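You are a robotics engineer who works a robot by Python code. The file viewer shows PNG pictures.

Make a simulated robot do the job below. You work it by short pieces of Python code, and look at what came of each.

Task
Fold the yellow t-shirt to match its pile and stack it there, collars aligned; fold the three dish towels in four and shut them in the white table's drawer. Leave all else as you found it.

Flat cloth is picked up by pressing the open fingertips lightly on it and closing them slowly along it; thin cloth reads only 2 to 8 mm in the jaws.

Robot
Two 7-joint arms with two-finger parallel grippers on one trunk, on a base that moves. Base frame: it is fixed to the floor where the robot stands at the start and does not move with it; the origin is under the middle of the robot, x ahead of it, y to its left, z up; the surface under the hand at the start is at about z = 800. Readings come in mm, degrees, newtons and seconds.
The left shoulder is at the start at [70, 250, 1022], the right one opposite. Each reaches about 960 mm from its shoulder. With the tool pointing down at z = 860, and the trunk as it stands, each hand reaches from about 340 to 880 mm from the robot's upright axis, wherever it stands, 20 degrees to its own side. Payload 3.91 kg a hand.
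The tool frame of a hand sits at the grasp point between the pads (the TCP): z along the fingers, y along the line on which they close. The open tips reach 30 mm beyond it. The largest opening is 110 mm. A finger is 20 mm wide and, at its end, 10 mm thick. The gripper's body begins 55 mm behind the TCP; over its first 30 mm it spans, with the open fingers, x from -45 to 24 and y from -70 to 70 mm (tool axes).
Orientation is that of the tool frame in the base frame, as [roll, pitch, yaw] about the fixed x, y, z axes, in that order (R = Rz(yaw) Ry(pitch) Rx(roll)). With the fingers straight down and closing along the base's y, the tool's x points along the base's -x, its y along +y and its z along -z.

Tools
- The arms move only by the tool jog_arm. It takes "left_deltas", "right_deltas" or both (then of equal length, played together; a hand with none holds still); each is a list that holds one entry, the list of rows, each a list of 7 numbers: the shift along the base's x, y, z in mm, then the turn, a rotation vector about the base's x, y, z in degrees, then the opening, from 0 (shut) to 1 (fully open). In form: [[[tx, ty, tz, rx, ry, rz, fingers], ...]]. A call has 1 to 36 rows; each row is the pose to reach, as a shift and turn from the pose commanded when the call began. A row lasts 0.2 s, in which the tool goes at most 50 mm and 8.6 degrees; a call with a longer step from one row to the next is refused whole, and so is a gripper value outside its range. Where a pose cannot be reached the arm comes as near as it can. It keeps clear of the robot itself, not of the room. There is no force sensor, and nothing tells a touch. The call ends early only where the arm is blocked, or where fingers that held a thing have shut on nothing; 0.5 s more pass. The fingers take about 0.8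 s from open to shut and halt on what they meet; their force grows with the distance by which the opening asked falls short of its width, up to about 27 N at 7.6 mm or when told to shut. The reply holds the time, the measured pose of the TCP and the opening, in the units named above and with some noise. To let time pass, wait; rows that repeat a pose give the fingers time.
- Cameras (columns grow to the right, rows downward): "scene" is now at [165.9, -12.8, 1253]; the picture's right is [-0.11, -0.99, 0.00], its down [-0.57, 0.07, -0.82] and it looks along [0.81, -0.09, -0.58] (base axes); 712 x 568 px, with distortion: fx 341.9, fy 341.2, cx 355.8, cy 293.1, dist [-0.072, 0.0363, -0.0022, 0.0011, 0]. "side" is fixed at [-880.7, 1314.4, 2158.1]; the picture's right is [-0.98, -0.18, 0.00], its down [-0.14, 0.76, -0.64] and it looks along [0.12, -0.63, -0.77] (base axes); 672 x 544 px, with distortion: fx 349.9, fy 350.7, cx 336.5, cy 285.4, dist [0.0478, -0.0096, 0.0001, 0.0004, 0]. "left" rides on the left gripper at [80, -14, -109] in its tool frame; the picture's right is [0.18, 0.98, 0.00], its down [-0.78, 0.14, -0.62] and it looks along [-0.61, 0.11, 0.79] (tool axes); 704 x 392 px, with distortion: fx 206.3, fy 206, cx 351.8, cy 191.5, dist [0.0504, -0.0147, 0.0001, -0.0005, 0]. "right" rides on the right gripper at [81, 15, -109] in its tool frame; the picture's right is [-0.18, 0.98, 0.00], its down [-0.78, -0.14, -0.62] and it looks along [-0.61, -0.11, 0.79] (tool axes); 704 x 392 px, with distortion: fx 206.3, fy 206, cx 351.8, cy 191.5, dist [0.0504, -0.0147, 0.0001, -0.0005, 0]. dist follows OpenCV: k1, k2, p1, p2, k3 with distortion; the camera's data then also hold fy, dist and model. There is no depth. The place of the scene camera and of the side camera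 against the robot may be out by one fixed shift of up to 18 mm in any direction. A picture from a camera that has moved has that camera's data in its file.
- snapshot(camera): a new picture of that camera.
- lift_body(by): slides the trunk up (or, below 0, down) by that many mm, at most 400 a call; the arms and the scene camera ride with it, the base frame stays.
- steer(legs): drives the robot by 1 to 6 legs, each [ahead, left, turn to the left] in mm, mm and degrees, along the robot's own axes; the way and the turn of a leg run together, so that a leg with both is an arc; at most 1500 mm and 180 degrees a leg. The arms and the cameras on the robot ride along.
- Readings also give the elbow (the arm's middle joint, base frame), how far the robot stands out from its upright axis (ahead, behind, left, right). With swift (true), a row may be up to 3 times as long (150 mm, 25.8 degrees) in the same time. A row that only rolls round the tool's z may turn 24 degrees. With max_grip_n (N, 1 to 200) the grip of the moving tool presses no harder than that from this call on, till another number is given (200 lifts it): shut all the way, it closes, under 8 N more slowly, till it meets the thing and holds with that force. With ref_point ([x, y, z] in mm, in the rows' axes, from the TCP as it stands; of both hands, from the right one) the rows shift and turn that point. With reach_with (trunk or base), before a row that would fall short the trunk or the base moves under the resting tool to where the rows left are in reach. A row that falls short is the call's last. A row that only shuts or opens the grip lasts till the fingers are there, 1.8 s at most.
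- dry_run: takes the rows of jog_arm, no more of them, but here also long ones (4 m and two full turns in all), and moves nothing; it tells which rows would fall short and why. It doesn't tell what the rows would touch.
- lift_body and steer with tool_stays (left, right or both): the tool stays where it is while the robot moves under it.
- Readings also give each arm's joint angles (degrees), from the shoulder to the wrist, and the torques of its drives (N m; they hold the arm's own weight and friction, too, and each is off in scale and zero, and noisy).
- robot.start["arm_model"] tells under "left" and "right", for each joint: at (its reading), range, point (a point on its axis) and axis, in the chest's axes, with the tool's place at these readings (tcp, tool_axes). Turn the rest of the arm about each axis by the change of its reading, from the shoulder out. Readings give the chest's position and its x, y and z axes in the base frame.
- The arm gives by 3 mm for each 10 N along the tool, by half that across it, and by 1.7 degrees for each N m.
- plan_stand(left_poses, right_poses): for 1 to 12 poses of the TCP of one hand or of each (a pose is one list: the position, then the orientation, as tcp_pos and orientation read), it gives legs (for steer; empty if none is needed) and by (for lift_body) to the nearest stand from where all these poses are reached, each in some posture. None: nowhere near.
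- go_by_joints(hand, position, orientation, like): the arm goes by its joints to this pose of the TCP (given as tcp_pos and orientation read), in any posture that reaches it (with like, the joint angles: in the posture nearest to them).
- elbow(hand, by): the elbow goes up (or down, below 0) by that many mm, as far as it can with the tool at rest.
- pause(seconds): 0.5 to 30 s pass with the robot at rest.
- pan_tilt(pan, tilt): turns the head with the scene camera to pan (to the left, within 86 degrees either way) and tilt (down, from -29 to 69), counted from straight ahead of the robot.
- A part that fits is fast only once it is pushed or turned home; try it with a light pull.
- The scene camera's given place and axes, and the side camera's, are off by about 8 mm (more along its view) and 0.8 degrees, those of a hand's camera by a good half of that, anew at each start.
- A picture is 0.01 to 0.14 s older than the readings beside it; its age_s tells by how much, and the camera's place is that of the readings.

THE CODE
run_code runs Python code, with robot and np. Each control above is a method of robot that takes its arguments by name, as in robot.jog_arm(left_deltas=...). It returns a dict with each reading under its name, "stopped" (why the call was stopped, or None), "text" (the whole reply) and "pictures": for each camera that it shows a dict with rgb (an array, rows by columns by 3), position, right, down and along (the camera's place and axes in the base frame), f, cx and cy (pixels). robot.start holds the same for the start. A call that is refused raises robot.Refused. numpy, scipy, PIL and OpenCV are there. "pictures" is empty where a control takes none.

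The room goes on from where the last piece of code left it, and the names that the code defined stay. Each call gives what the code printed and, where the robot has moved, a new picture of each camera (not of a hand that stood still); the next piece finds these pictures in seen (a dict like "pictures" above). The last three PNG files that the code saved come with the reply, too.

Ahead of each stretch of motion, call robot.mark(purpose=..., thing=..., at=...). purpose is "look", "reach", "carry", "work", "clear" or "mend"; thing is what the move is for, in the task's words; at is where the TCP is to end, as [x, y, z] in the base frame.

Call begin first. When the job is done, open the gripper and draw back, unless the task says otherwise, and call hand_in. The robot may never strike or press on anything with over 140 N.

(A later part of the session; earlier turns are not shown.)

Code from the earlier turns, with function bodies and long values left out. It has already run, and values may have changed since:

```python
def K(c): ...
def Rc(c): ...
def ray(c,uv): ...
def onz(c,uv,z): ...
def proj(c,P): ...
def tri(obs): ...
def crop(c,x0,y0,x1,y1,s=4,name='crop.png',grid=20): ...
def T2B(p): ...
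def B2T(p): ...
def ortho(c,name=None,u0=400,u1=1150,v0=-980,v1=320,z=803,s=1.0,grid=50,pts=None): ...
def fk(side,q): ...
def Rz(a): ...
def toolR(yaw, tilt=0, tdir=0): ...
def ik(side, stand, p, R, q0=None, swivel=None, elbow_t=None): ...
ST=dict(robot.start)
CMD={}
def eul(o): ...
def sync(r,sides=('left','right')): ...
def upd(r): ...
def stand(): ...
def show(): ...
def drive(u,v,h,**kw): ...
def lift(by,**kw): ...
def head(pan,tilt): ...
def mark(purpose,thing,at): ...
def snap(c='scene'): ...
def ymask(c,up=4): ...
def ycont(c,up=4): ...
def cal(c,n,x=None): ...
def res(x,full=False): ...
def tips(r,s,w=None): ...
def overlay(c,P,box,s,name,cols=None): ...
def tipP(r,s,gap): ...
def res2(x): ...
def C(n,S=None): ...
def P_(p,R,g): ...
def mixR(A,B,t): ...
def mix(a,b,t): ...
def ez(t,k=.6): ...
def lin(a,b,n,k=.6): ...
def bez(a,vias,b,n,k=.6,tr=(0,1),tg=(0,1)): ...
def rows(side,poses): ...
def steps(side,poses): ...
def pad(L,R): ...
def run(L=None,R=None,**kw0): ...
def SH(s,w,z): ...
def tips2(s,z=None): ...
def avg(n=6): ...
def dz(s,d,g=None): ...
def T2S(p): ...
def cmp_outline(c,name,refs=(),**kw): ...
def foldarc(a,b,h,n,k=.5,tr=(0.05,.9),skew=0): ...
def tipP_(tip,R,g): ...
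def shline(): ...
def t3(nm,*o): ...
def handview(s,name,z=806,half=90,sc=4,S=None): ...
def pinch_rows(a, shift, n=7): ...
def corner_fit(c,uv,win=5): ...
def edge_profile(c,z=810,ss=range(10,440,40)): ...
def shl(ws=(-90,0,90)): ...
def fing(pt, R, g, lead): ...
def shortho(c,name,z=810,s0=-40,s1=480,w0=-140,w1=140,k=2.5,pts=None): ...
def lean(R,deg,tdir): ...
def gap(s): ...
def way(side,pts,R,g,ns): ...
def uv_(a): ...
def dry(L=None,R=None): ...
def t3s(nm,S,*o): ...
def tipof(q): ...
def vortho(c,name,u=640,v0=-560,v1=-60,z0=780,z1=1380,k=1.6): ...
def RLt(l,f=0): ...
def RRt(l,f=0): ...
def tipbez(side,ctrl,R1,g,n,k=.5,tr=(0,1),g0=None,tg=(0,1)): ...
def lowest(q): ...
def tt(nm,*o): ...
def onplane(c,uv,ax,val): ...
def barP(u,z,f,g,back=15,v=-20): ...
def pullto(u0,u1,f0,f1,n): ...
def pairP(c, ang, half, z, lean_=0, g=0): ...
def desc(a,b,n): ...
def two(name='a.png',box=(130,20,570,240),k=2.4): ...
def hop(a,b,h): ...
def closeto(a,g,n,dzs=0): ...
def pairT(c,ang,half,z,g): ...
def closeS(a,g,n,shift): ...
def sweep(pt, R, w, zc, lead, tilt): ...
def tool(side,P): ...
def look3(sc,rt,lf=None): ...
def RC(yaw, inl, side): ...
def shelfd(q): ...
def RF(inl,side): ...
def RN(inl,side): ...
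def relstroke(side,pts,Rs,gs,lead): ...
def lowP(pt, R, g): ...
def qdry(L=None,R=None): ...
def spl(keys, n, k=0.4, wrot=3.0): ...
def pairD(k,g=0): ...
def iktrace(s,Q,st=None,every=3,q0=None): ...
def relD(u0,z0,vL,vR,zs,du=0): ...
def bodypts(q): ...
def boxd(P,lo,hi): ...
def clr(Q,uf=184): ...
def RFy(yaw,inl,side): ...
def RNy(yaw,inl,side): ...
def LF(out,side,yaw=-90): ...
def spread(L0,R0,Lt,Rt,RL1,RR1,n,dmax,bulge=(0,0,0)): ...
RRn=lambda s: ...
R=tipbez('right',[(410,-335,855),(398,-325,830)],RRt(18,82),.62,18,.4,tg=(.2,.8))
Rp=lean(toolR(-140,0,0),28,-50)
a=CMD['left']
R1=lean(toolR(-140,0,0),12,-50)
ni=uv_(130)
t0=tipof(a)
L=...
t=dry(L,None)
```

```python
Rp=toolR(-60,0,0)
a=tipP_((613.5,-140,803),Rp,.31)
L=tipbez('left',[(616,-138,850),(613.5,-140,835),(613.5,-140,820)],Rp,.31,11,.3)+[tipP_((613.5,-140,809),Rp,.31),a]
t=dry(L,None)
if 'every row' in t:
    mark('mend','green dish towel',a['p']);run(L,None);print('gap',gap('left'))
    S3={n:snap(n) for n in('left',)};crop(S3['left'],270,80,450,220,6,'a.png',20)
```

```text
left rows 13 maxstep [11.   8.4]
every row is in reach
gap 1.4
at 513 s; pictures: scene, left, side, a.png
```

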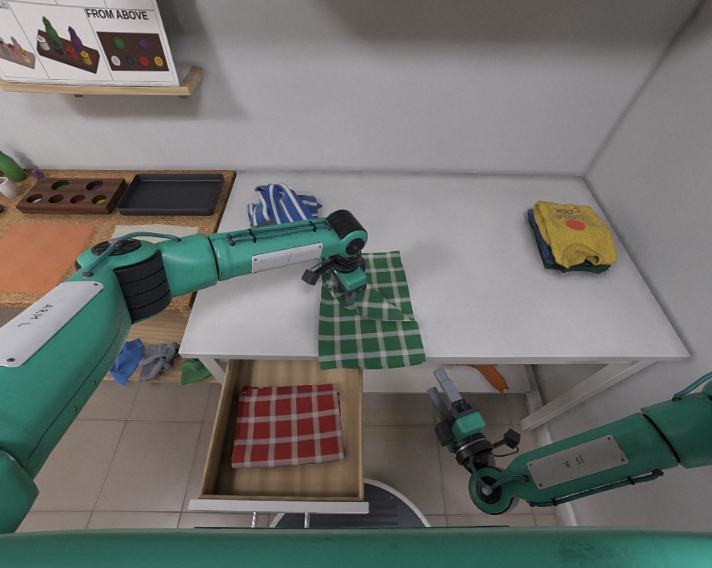

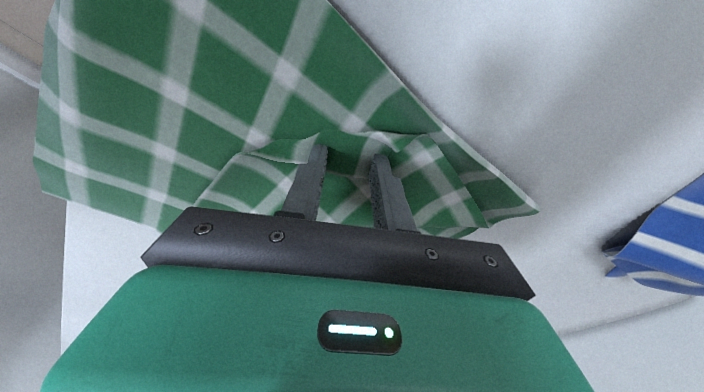

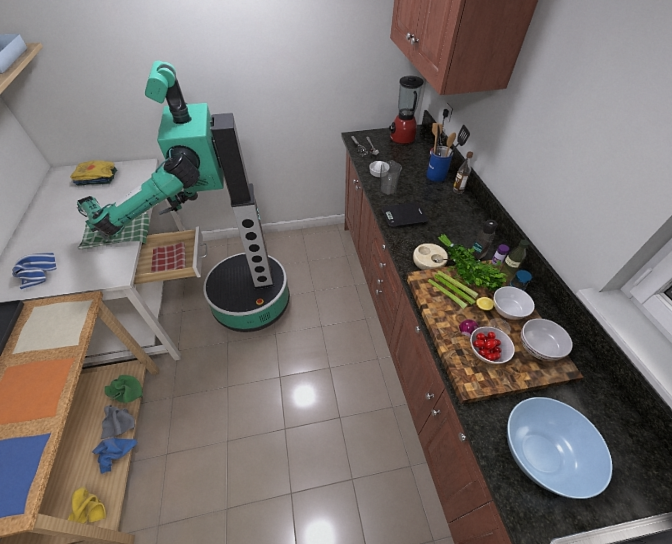

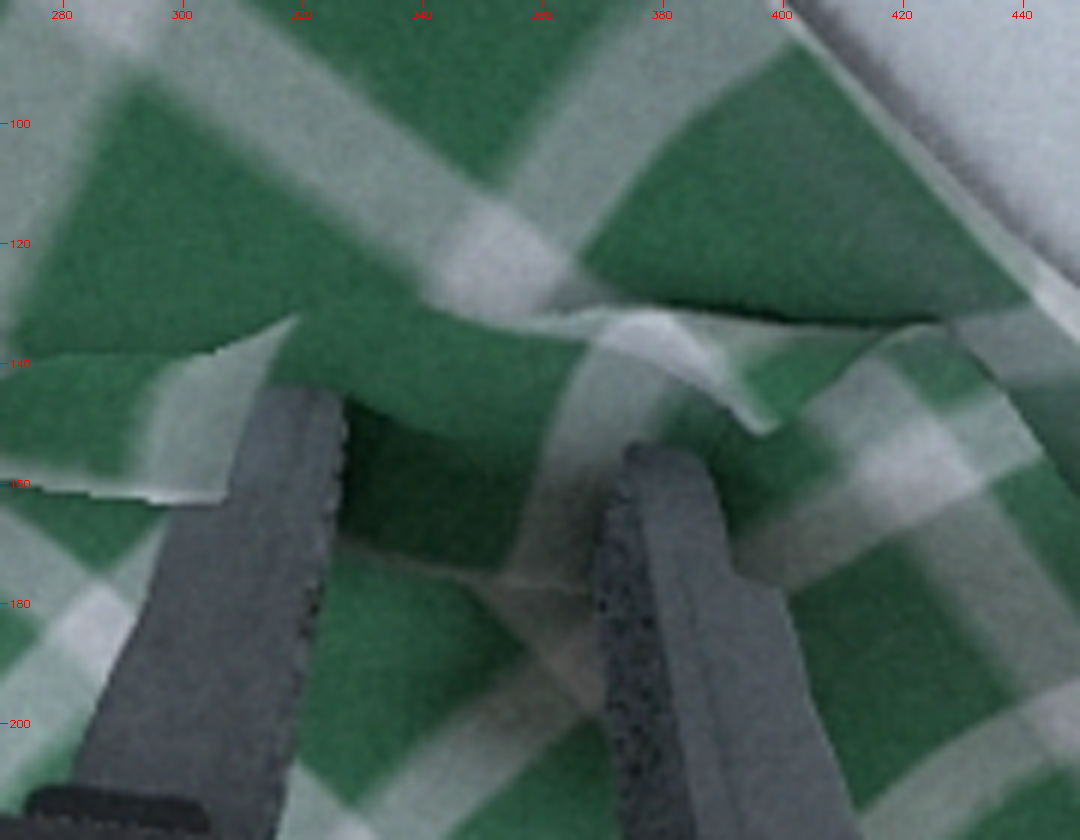

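```python
L=closeto(a,0,8,-1);L+=[L[-1]]
mark('mend','green dish towel',L[-1]['p']);run(L,None);print('gap',gap('left'),ST['left_grip_width'])
if ST['left_grip_width']>1:
    L=tipbez('left',[(616,-143,830),(640,-165,868)],toolR(-66,5,-40),0,5,.5)
    run(L,None);print(ST['left_grip_width'])
S3={n:snap(n) for n in('left','scene','right')};crop(S3['left'],250,40,470,220,5,'a.png',20);crop(S3['scene'],315,235,425,325,9,'b.png',10);crop(S3['right'],290,50,390,160,9,'c.png',10)
```

```text
gap 2.3 1.6
0.0
at 522 s; pictures: scene, left, side, a.png, b.png, c.png
```

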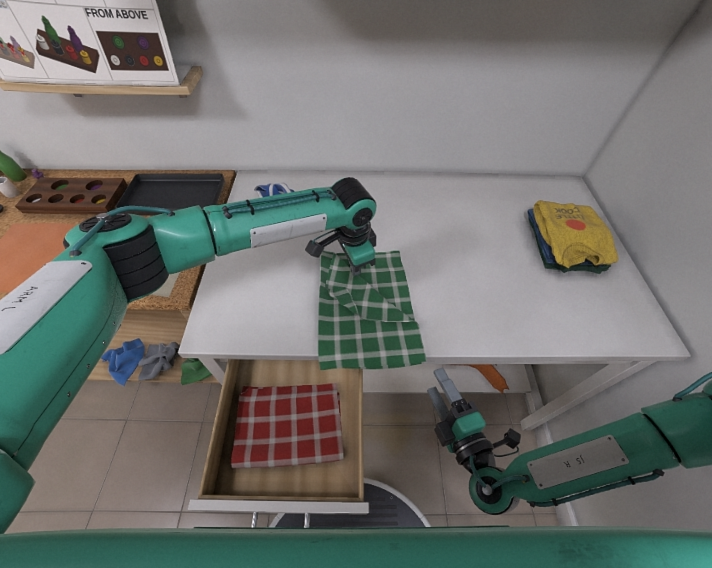

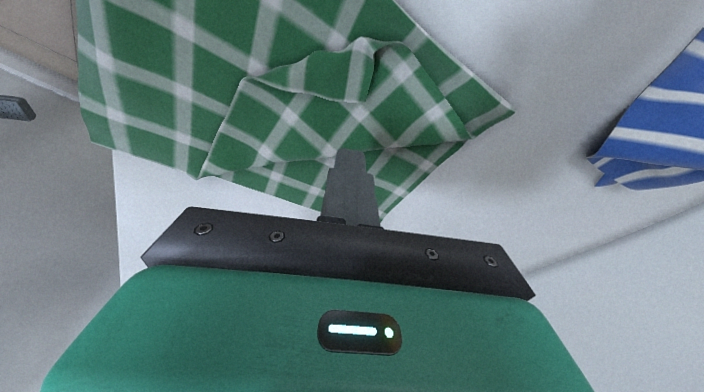

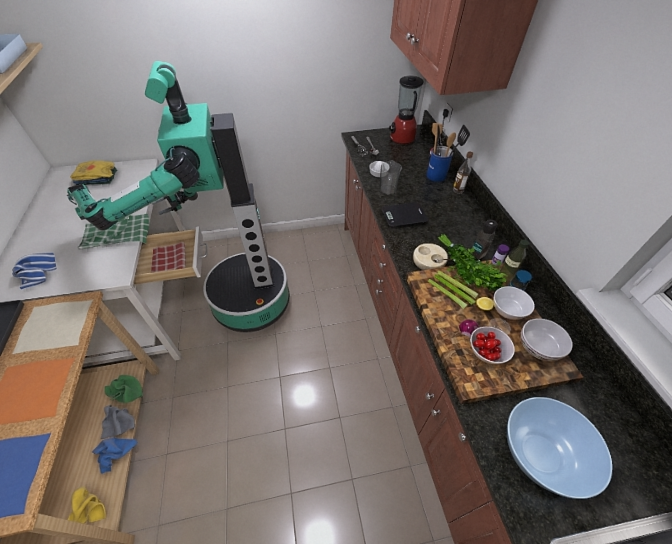

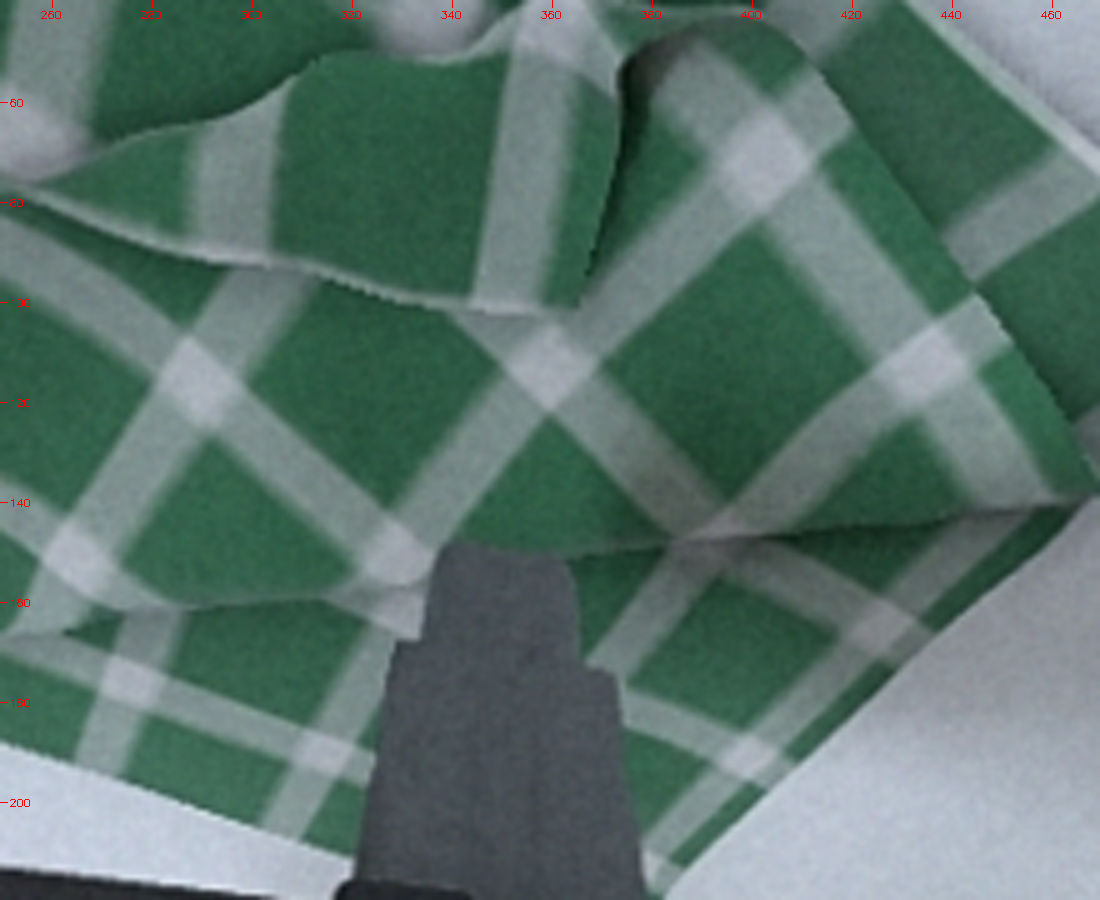

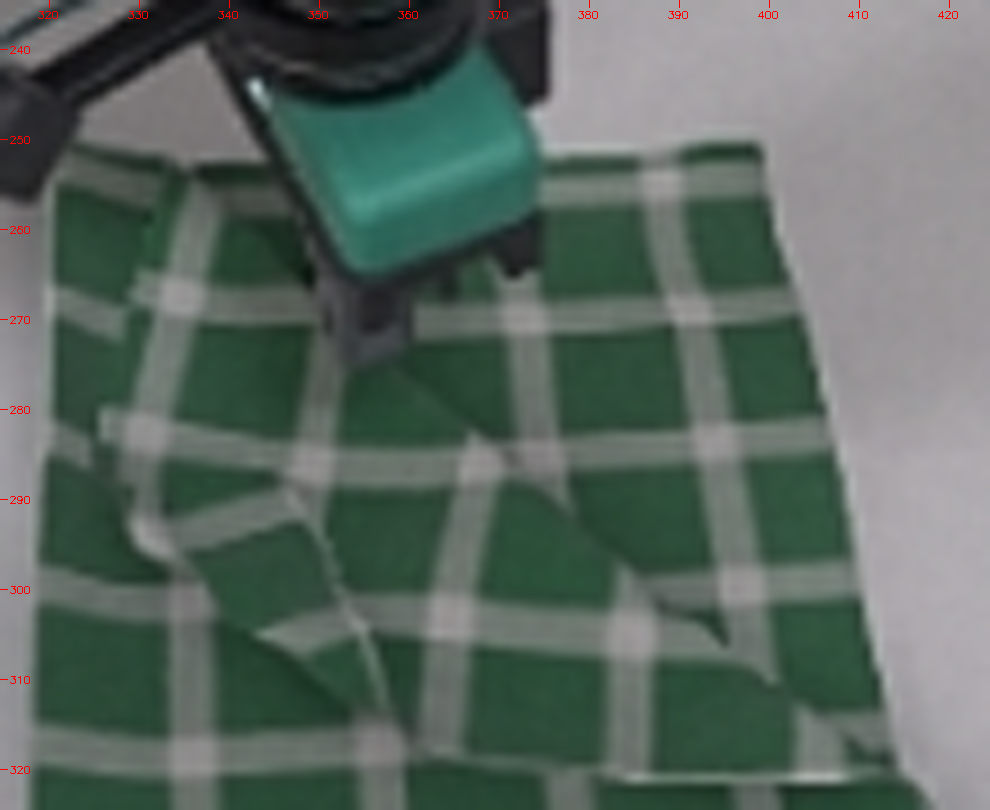

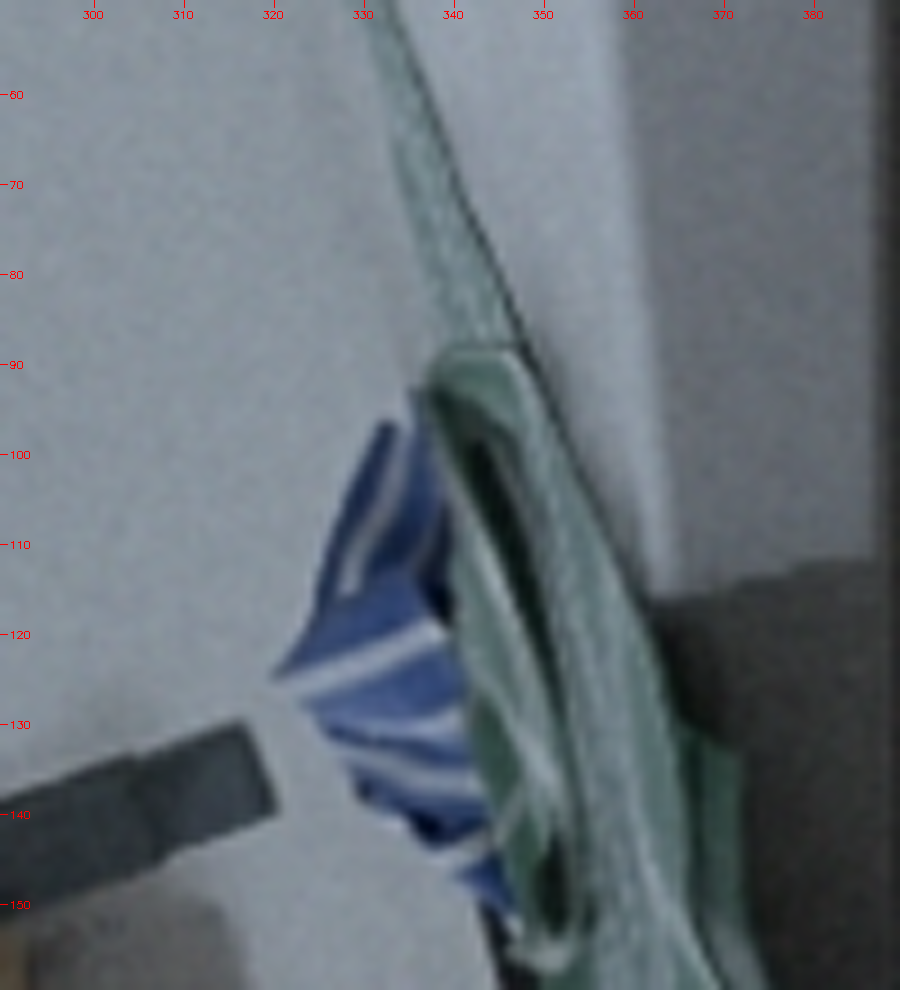

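```python
for nm,sc,lf in[('corner',(346.7,287.5),(365.5,101)),('hem s7',(348.5,290.3),(352,100.5)),('hem s6',(354.3,303),(296,92)),('hem end',(358.5,315),(248,76)),('fold X',(331.5,294.5),(360,46)),('fold s6',(346,305.5),(298,62)),
    ('sheet X',(349,286),(360,113)),('sheet X2',(365,303.5),(290,116)),('sheet X3',(330.5,283.5),(403,72)),('sheet X4',(367.5,286),(329,151)),('top X',(336,301),(336,43)),('low X',(375,285.5),(335,165))]:
    t3s(nm,S3,('scene',sc),('left',lf))
```

```text
corner [ 643.4 -137.5  803.1] [0.3 0.9]
hem s7 [ 631.4 -142.4  808.1] [0.4 1.3]
hem s6 [ 586.4 -157.7  820.3] [1.1 3.6]
hem end [ 552.1 -167.2  821.2] [1.1 3.8]
fold X [ 612.4 -103.2  817.6] [1.3 5.3]
fold s6 [ 579.6 -137.9  819.1] [1.  3.7]
sheet X [ 641.4 -144.6  814.3] [1.  2.8]
sheet X2 [ 590.1 -183.3  812.7] [1.  2.9]
sheet X3 [653.6 -98.6 807.4] [1.2 4.3]
sheet X4 [ 635.  -189.7  823.6] [1.  2.5]
top X [ 597.7 -113.3  810.6] [0.9 3.6]
low X [ 652.8 -211.   805.5] [1.9 4.3]
at 522 s; pictures: none, as the robot has not moved
```

```python
Rp=toolR(-47,0,0);O=np.array([612,-103,0.]);d_=np.array([-.68,-.73,0]);n_=np.array([-.73,.68,0])
pt=lambda o,z:O+29*d_+o*n_+[0,0,z]
L=tipbez('left',[pt(-62,850),pt(-62,816)],Rp,.22,4,.3)
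L+=[tipP_(pt(o,z),Rp,.22) for o,z in[(-58,809.5),(-46,809),(-32,809),(-18,809),(-4,807),(10,806),(24,806),(36,808),(40,822),(30,850),(10,868)]]
t=dry(L,None)
if 'every row' in t:
    mark('mend','green dish towel',L[-1]['p']);run(L,None)
    S3={n:snap(n) for n in('left','scene')};crop(S3['left'],220,0,500,220,4,'a.png',20);crop(S3['scene'],300,235,425,335,8,'b.png',10)
```

```text
left rows 15 maxstep [29.7  5.5]
every row is in reach
at 525 s; pictures: scene, left, side, a.png, b.png
```

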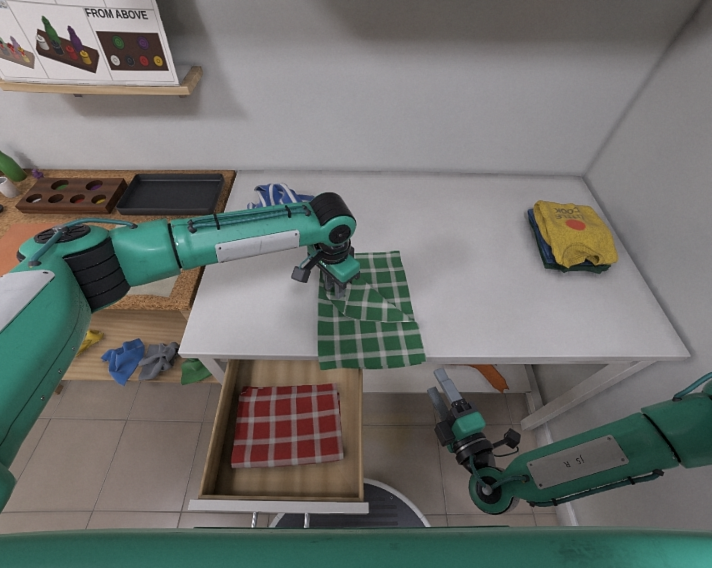

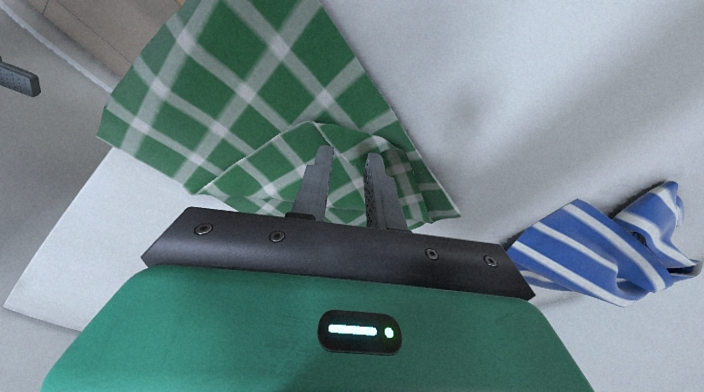

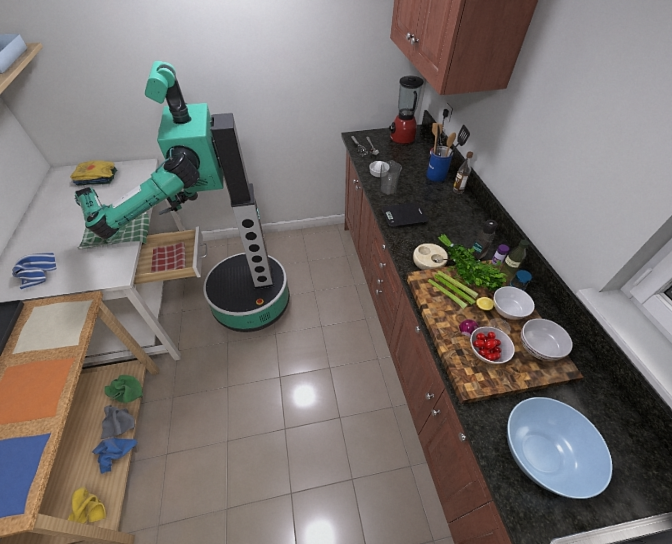

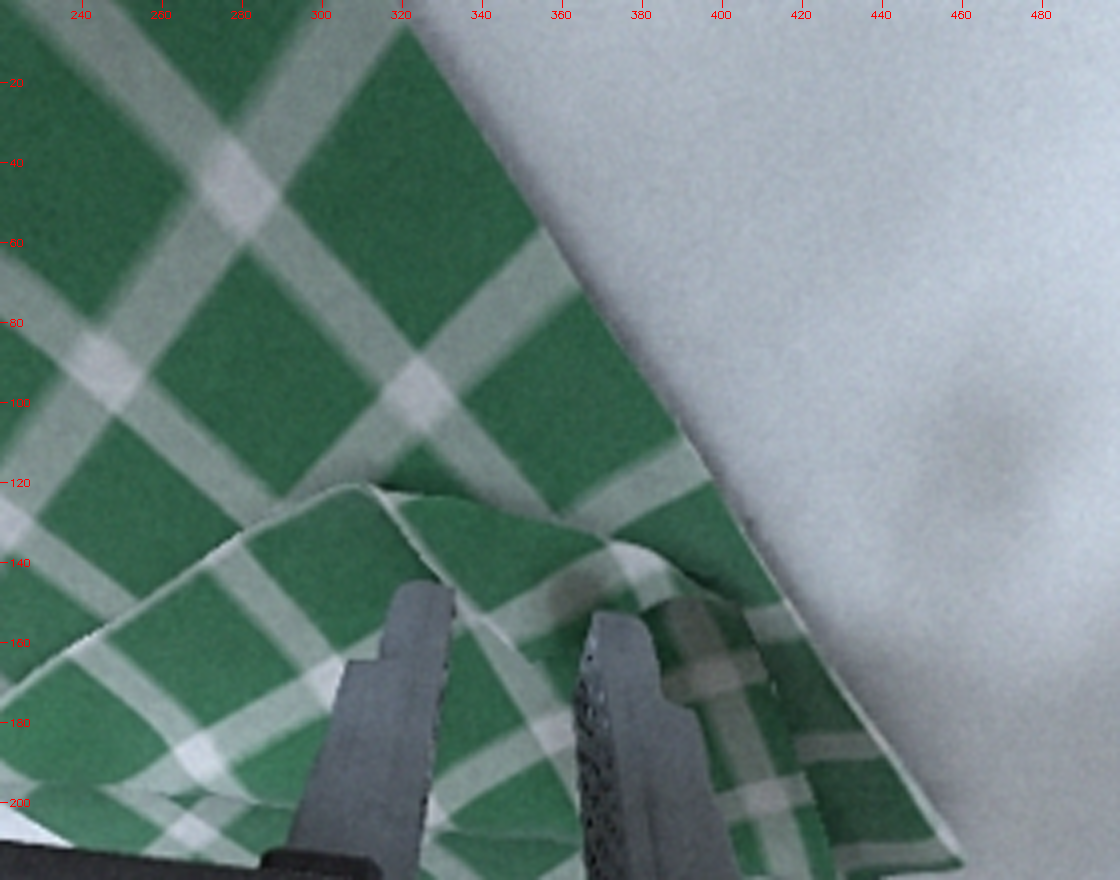

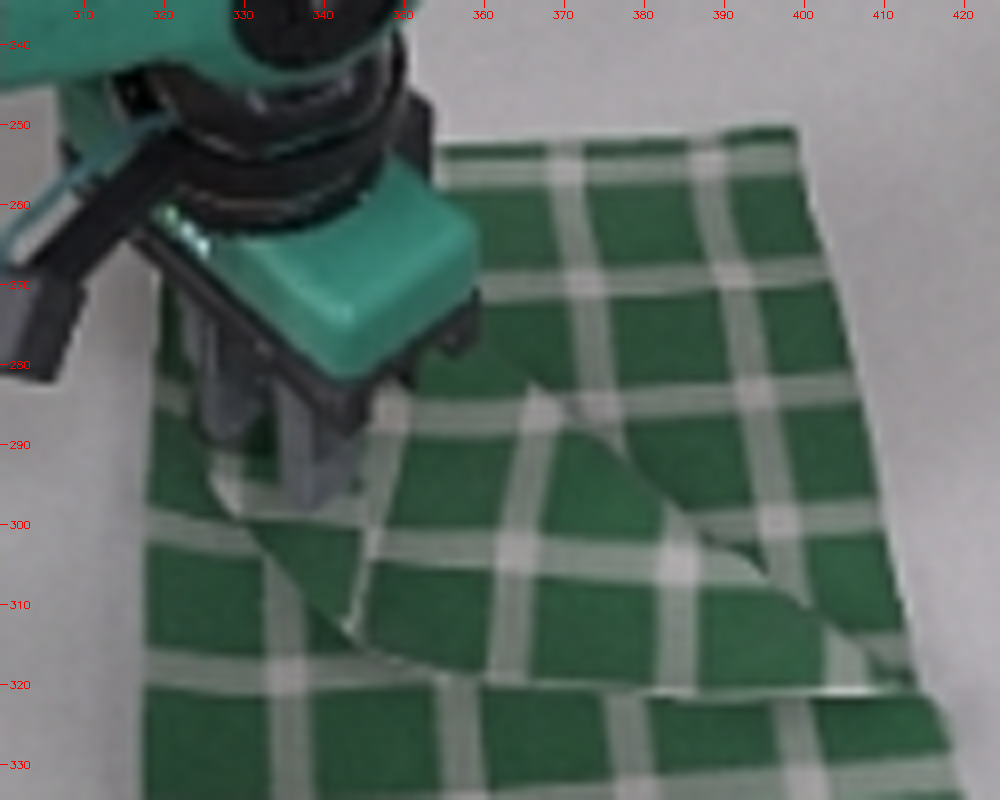

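```python
ortho(C('left',S3),'a.png',u0=540,u1=690,v0=-220,v1=-50,z=812,s=6,grid=10)
crop(S3['left'],300,110,420,200,9,'b.png',10)
```

```text
at 525 s; pictures: a.png, b.png
```

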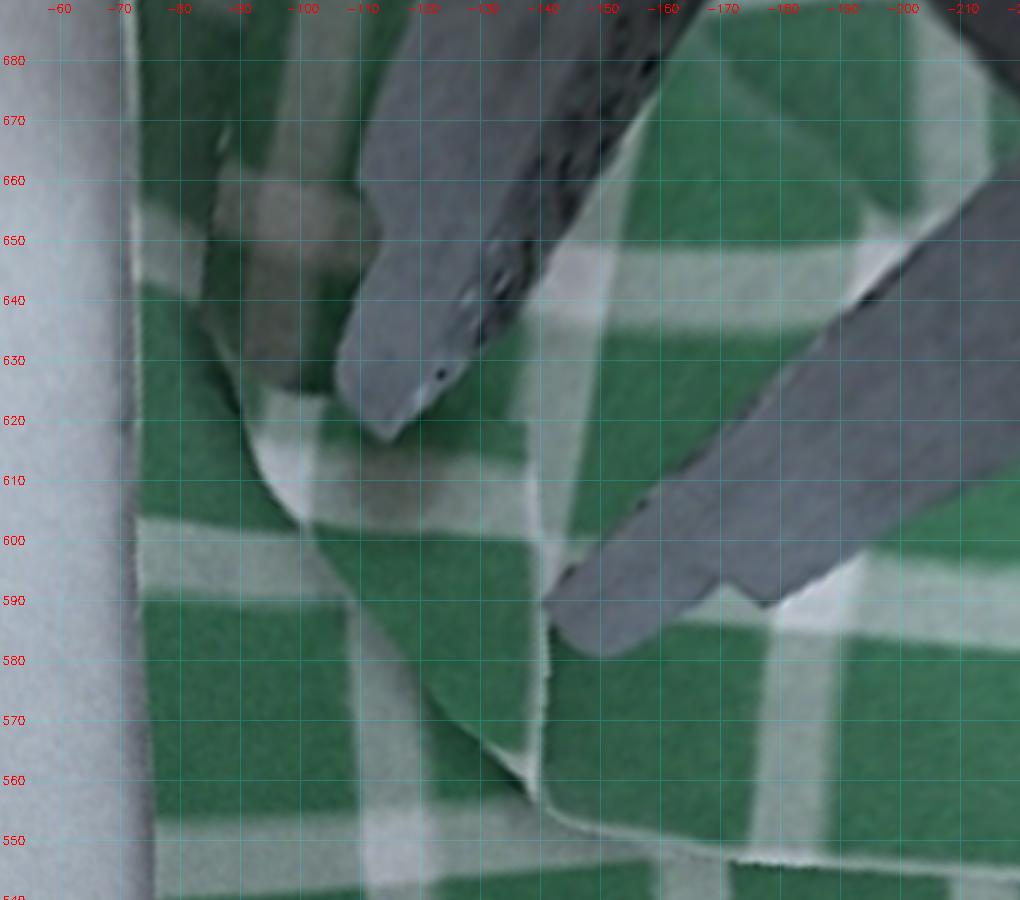

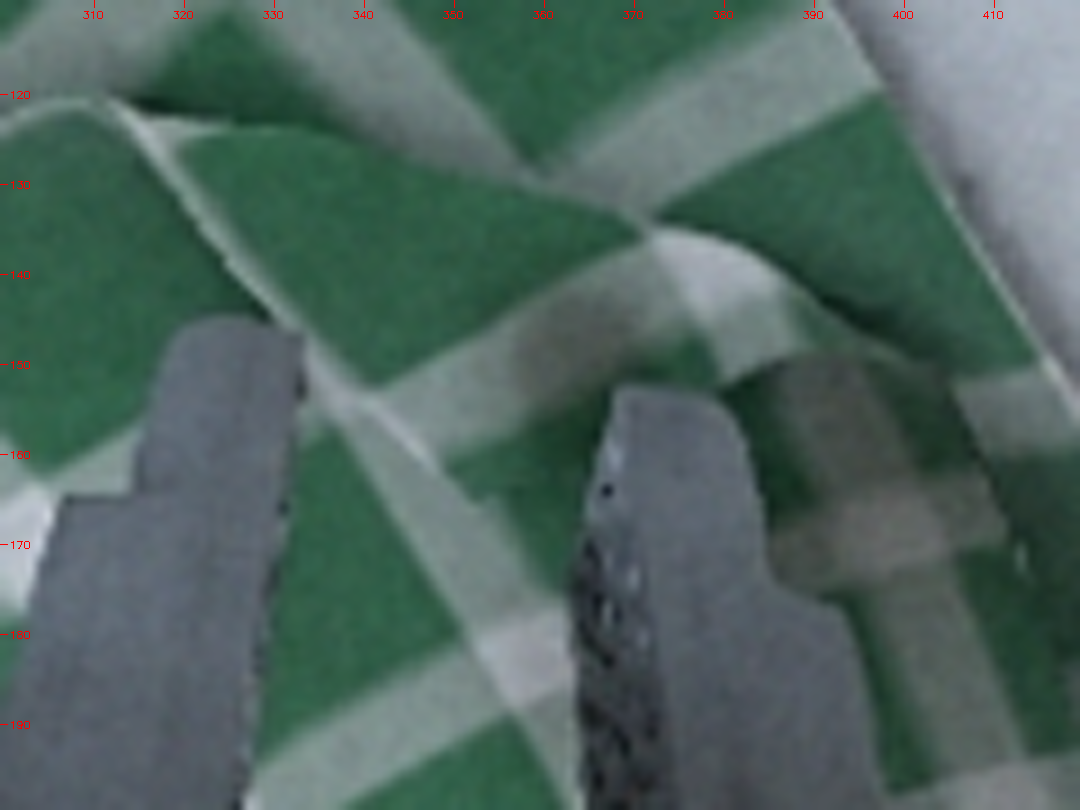

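```python
Rp=toolR(-144,0,0);n_=uv_(126);Fp=np.array([623.,-144.5,0])  # inner face of the fixed finger
pp=lambda z,w:fing(Fp+[0,0,z],Rp,w/110,n_)
b=pp(822,14)
L=tipbez('left',[(600,-122,865),(615,-136,850),tipof(b)],Rp,14/110,14,.3)+[pp(810,14),pp(803,14),pp(801.5,14)]
L2=[pp(801.5,w) for w in(22,32,42,52,62,72,82,92)]
t=dry(L+L2,None)
if 'every row' in t:
    mark('mend','green dish towel',L2[-1]['p']);run(L,None);print(gap('left'))
    S3={n:snap(n) for n in('left',)};crop(S3['left'],270,80,450,220,5,'a.png',20)
    run(L2,None);print(gap('left'),ST['left_grip_width'])
    S3={n:snap(n) for n in('left','scene')};crop(S3['left'],220,60,500,220,4,'b.png',20);crop(S3['scene'],300,235,425,335,8,'c.png',10)
```

```text
left rows 25 maxstep [12.   7.9]
every row is in reach
2.2
2.6 91.7
at 531 s; pictures: scene, left, side, a.png, b.png, c.png
```

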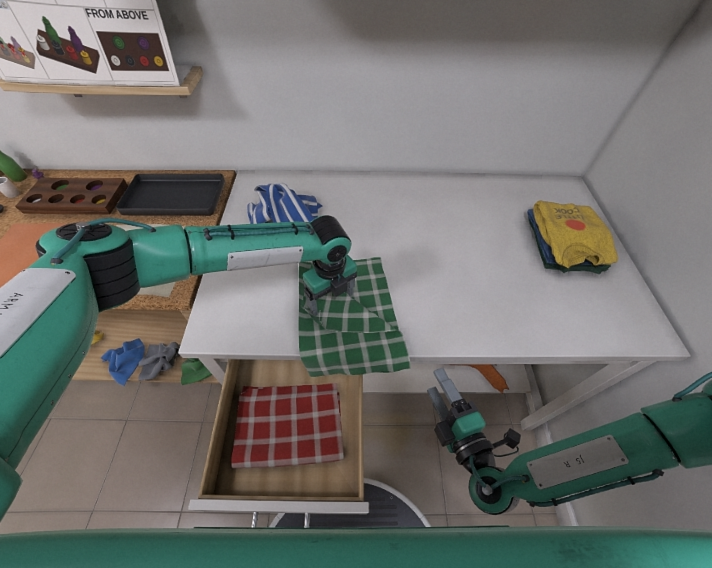

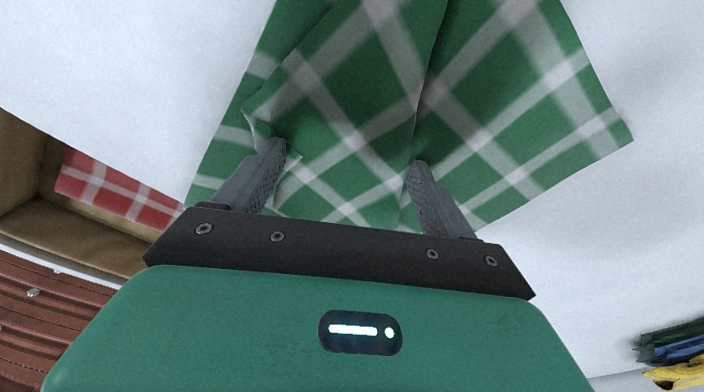

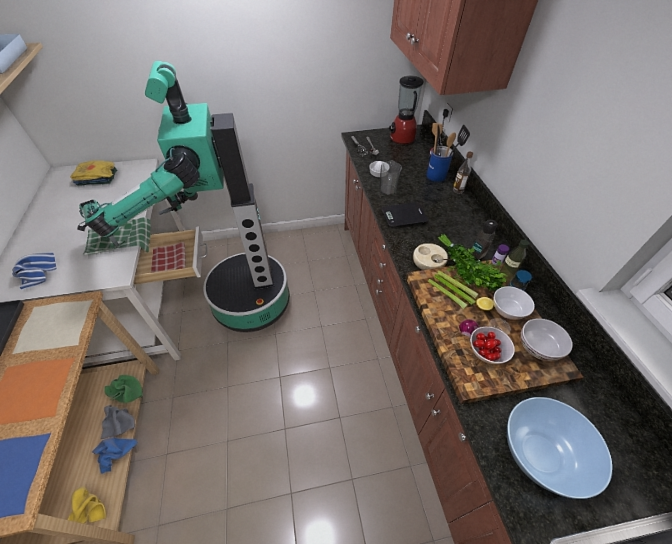

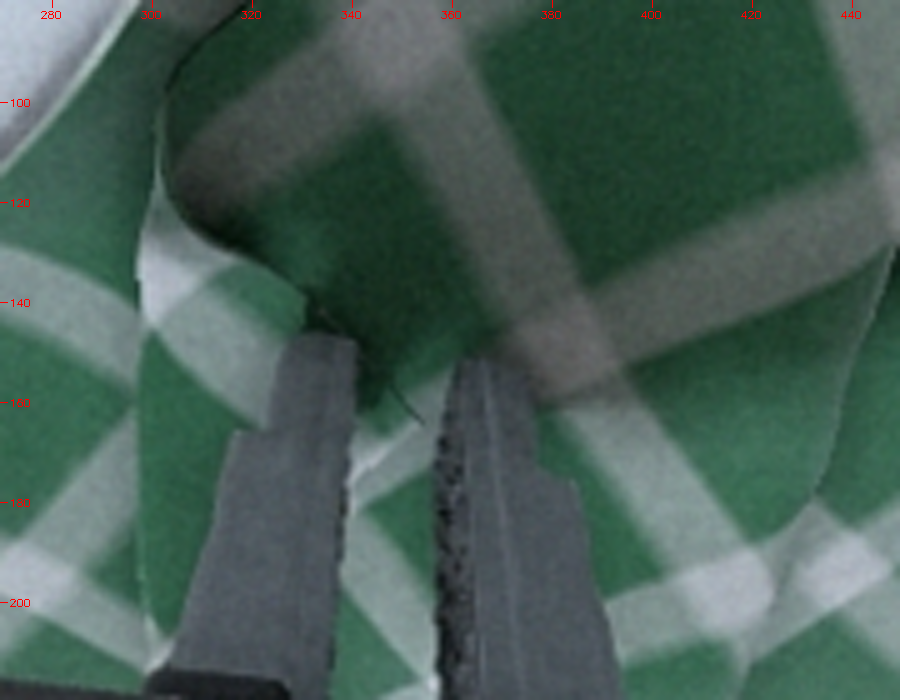

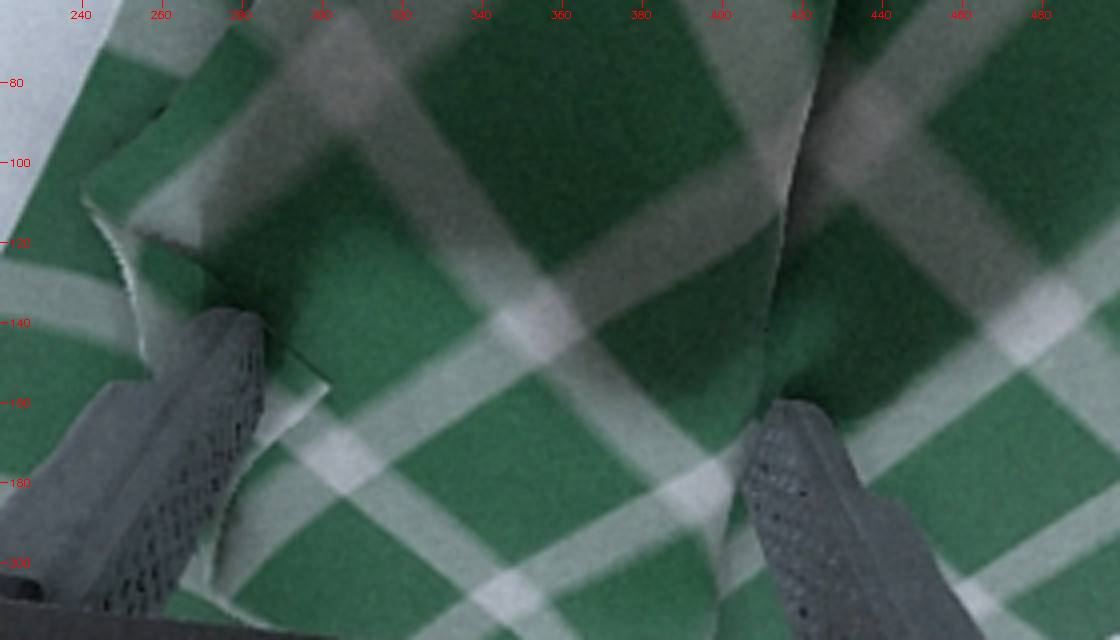

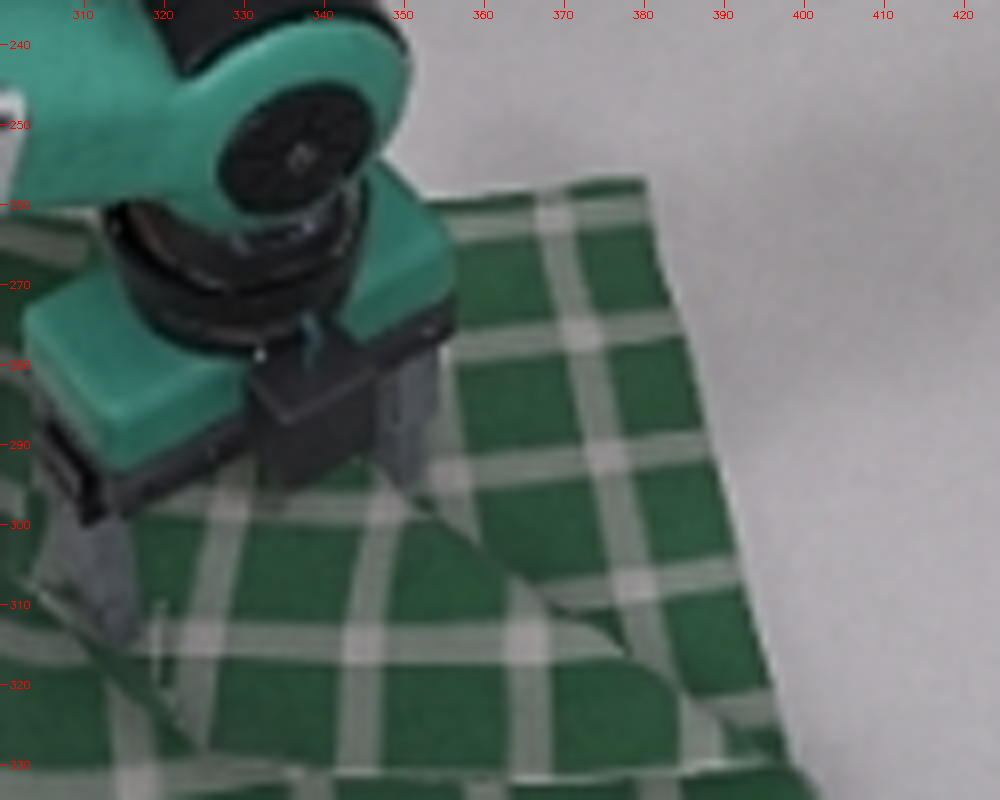

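```python
cl=C('left',S3)
for nm,uv in[('tip',(301.5,156)),('fold far',(242,107)),('fold hem',(272,207)),('big fold',(412,150))]: print(nm,onplane(cl,uv,2,810).round(1))
print(tips2('left').round(1))
ortho(C('scene',S3),'a.png',u0=360,u1=830,v0=-400,v1=70,z=806,s=2)
```

```text
tip [578.7 -79.3 810. ]
fold far [579.6 -33.2 810. ]
fold hem [519.1 -92.7 810. ]
big fold [ 639.6 -131.   810. ]
[[ 561.9  -77.3  804.2]
 [ 578.2  -65.6  804.2]
 [ 556.1  -69.2  804.2]
 [ 572.3  -57.5  804.2]
 [ 615.4 -151.8  804. ]
 [ 631.7 -140.1  804. ]
 [ 621.3 -159.9  804. ]
 [ 637.5 -148.2  804. ]]
at 531 s; pictures: a.png
```

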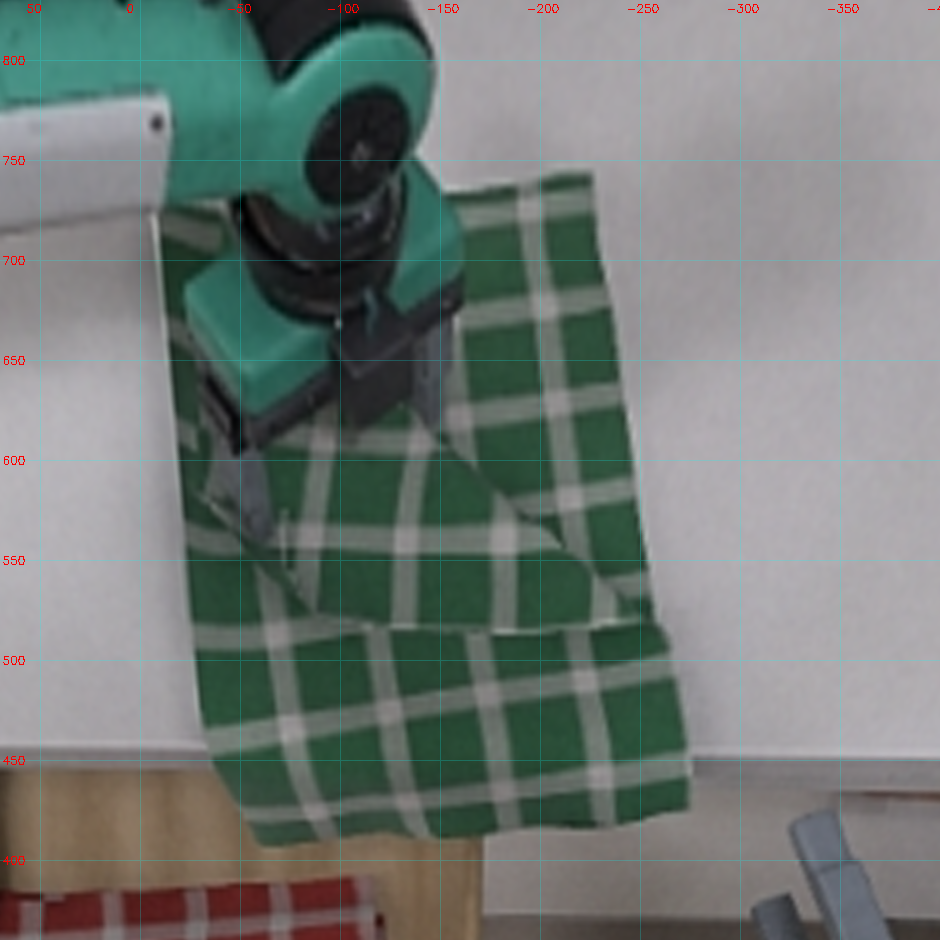

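```python
n_=uv_(135);Rp=lean(toolR(-135,0,0),2.7,135);Fp=np.array([595.,-96,0])
pp=lambda z,w:fing(Fp+[0,0,z],Rp,w/110,n_)
a=CMD['left']
up=P_(a['p']+[0,0,16],a['R'],a['g']);b=pp(824,4)
L=[mix(a,up,.5),up]+lin(up,b,6,.5)+[pp(812,4),pp(804,4),pp(801,4)]
L+=[pp(801,w) for w in(14,24,34,44,54,64,74,84)]
t=dry(L,None)
if 'every row' in t:
    mark('mend','green dish towel',L[-1]['p']);run(L,None);print(gap('left'),ST['left_grip_width'])
    S3={n:snap(n) for n in('left','scene')};crop(S3['left'],220,60,500,220,4,'b.png',20);crop(S3['scene'],280,245,405,345,8,'c.png',10)
```

```text
left rows 19 maxstep [12.   1.9]
every row is in reach
2.5 84.6
at 536 s; pictures: scene, left, side, b.png, c.png
```

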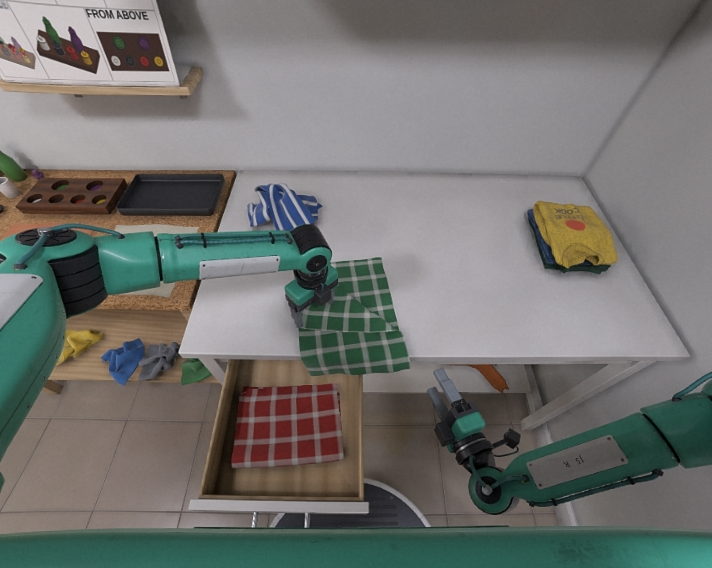

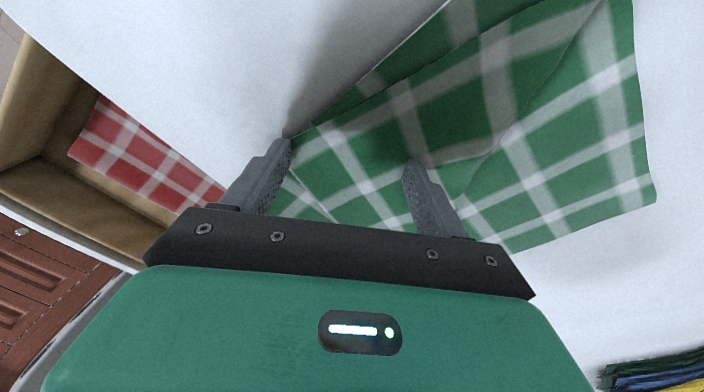

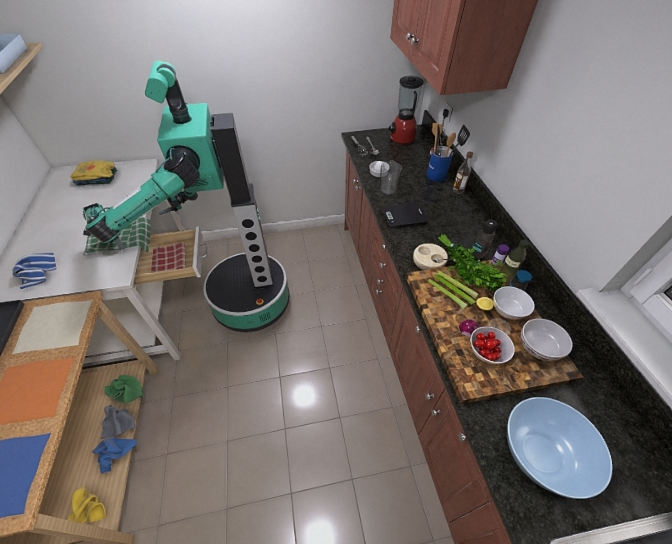

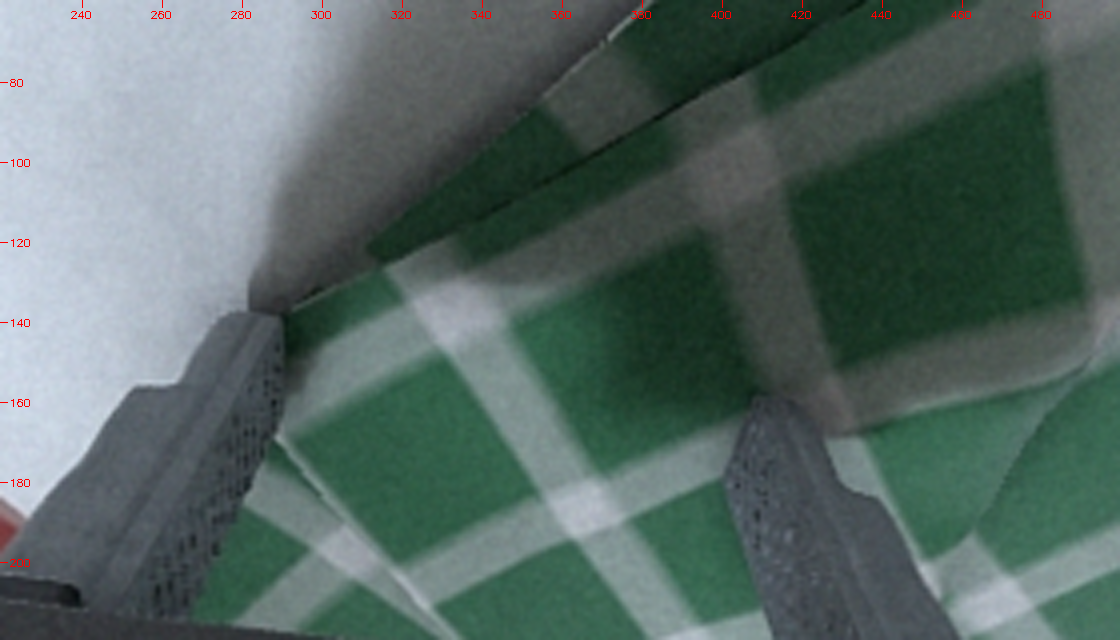

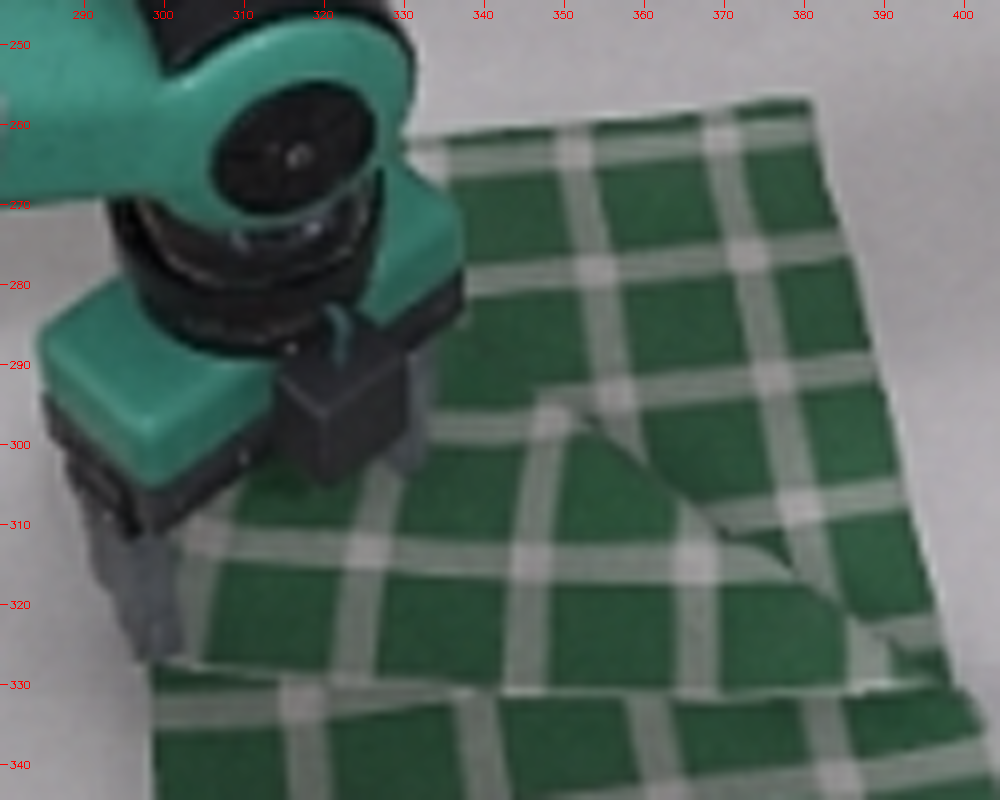

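```python
a=CMD['left'];c0=tipof(a);Rq=lean(toolR(-142,0,0),1.0,128)
b=tipP_(c0+[26,-33,-1],Rq,a['g'])
L=lin(a,b,8,.6)+[P_(b['p']+[0,0,8],Rq,a['g']),P_(b['p']+[-4,2,30],Rq,.7),P_(b['p']+[-20,6,55],Rq,.62)]
t=dry(L,None)
if 'every row' in t:
    mark('mend','green dish towel',b['p']);run(L,None);show()
    S3={n:snap(n) for n in('left','scene','right')};ortho(C('scene',S3),'a.png',u0=360,u1=830,v0=-400,v1=70,z=806,s=2);crop(S3['left'],200,0,520,220,3,'b.png',20);crop(S3['right'],320,100,440,230,8,'c.png',10)
```

```text
left rows 11 maxstep [29.9  1.2]
every row is in reach
t 539.0 stopped None stand [  -9.8 -149.6   -0.1 1296.2] out [670.0, 290.0, 450.0, 610.0]
  left tcp [572.3 -94.4 887.1] cmd [571.7 -93.7 887. ] w 67.9 elb [ 420.  227. 1183.] q [ 73.  22. -99.  86.  75. -75. -74.] tq [24.  -0.9 12.2  1.6 -0.1 -0.3  0.1]
  right tcp [ 369.8 -334.4  833.5] cmd [ 369.7 -334.3  834. ] w 67.5 elb [ 251. -682. 1083.] q [  44.   46. -126.  114.  -67.  -82.   36.] tq [ 9.5  7.   4.2 10.1 -0.9 -0.8 -0.2]
at 539 s; pictures: scene, left, side, a.png, b.png, c.png
```

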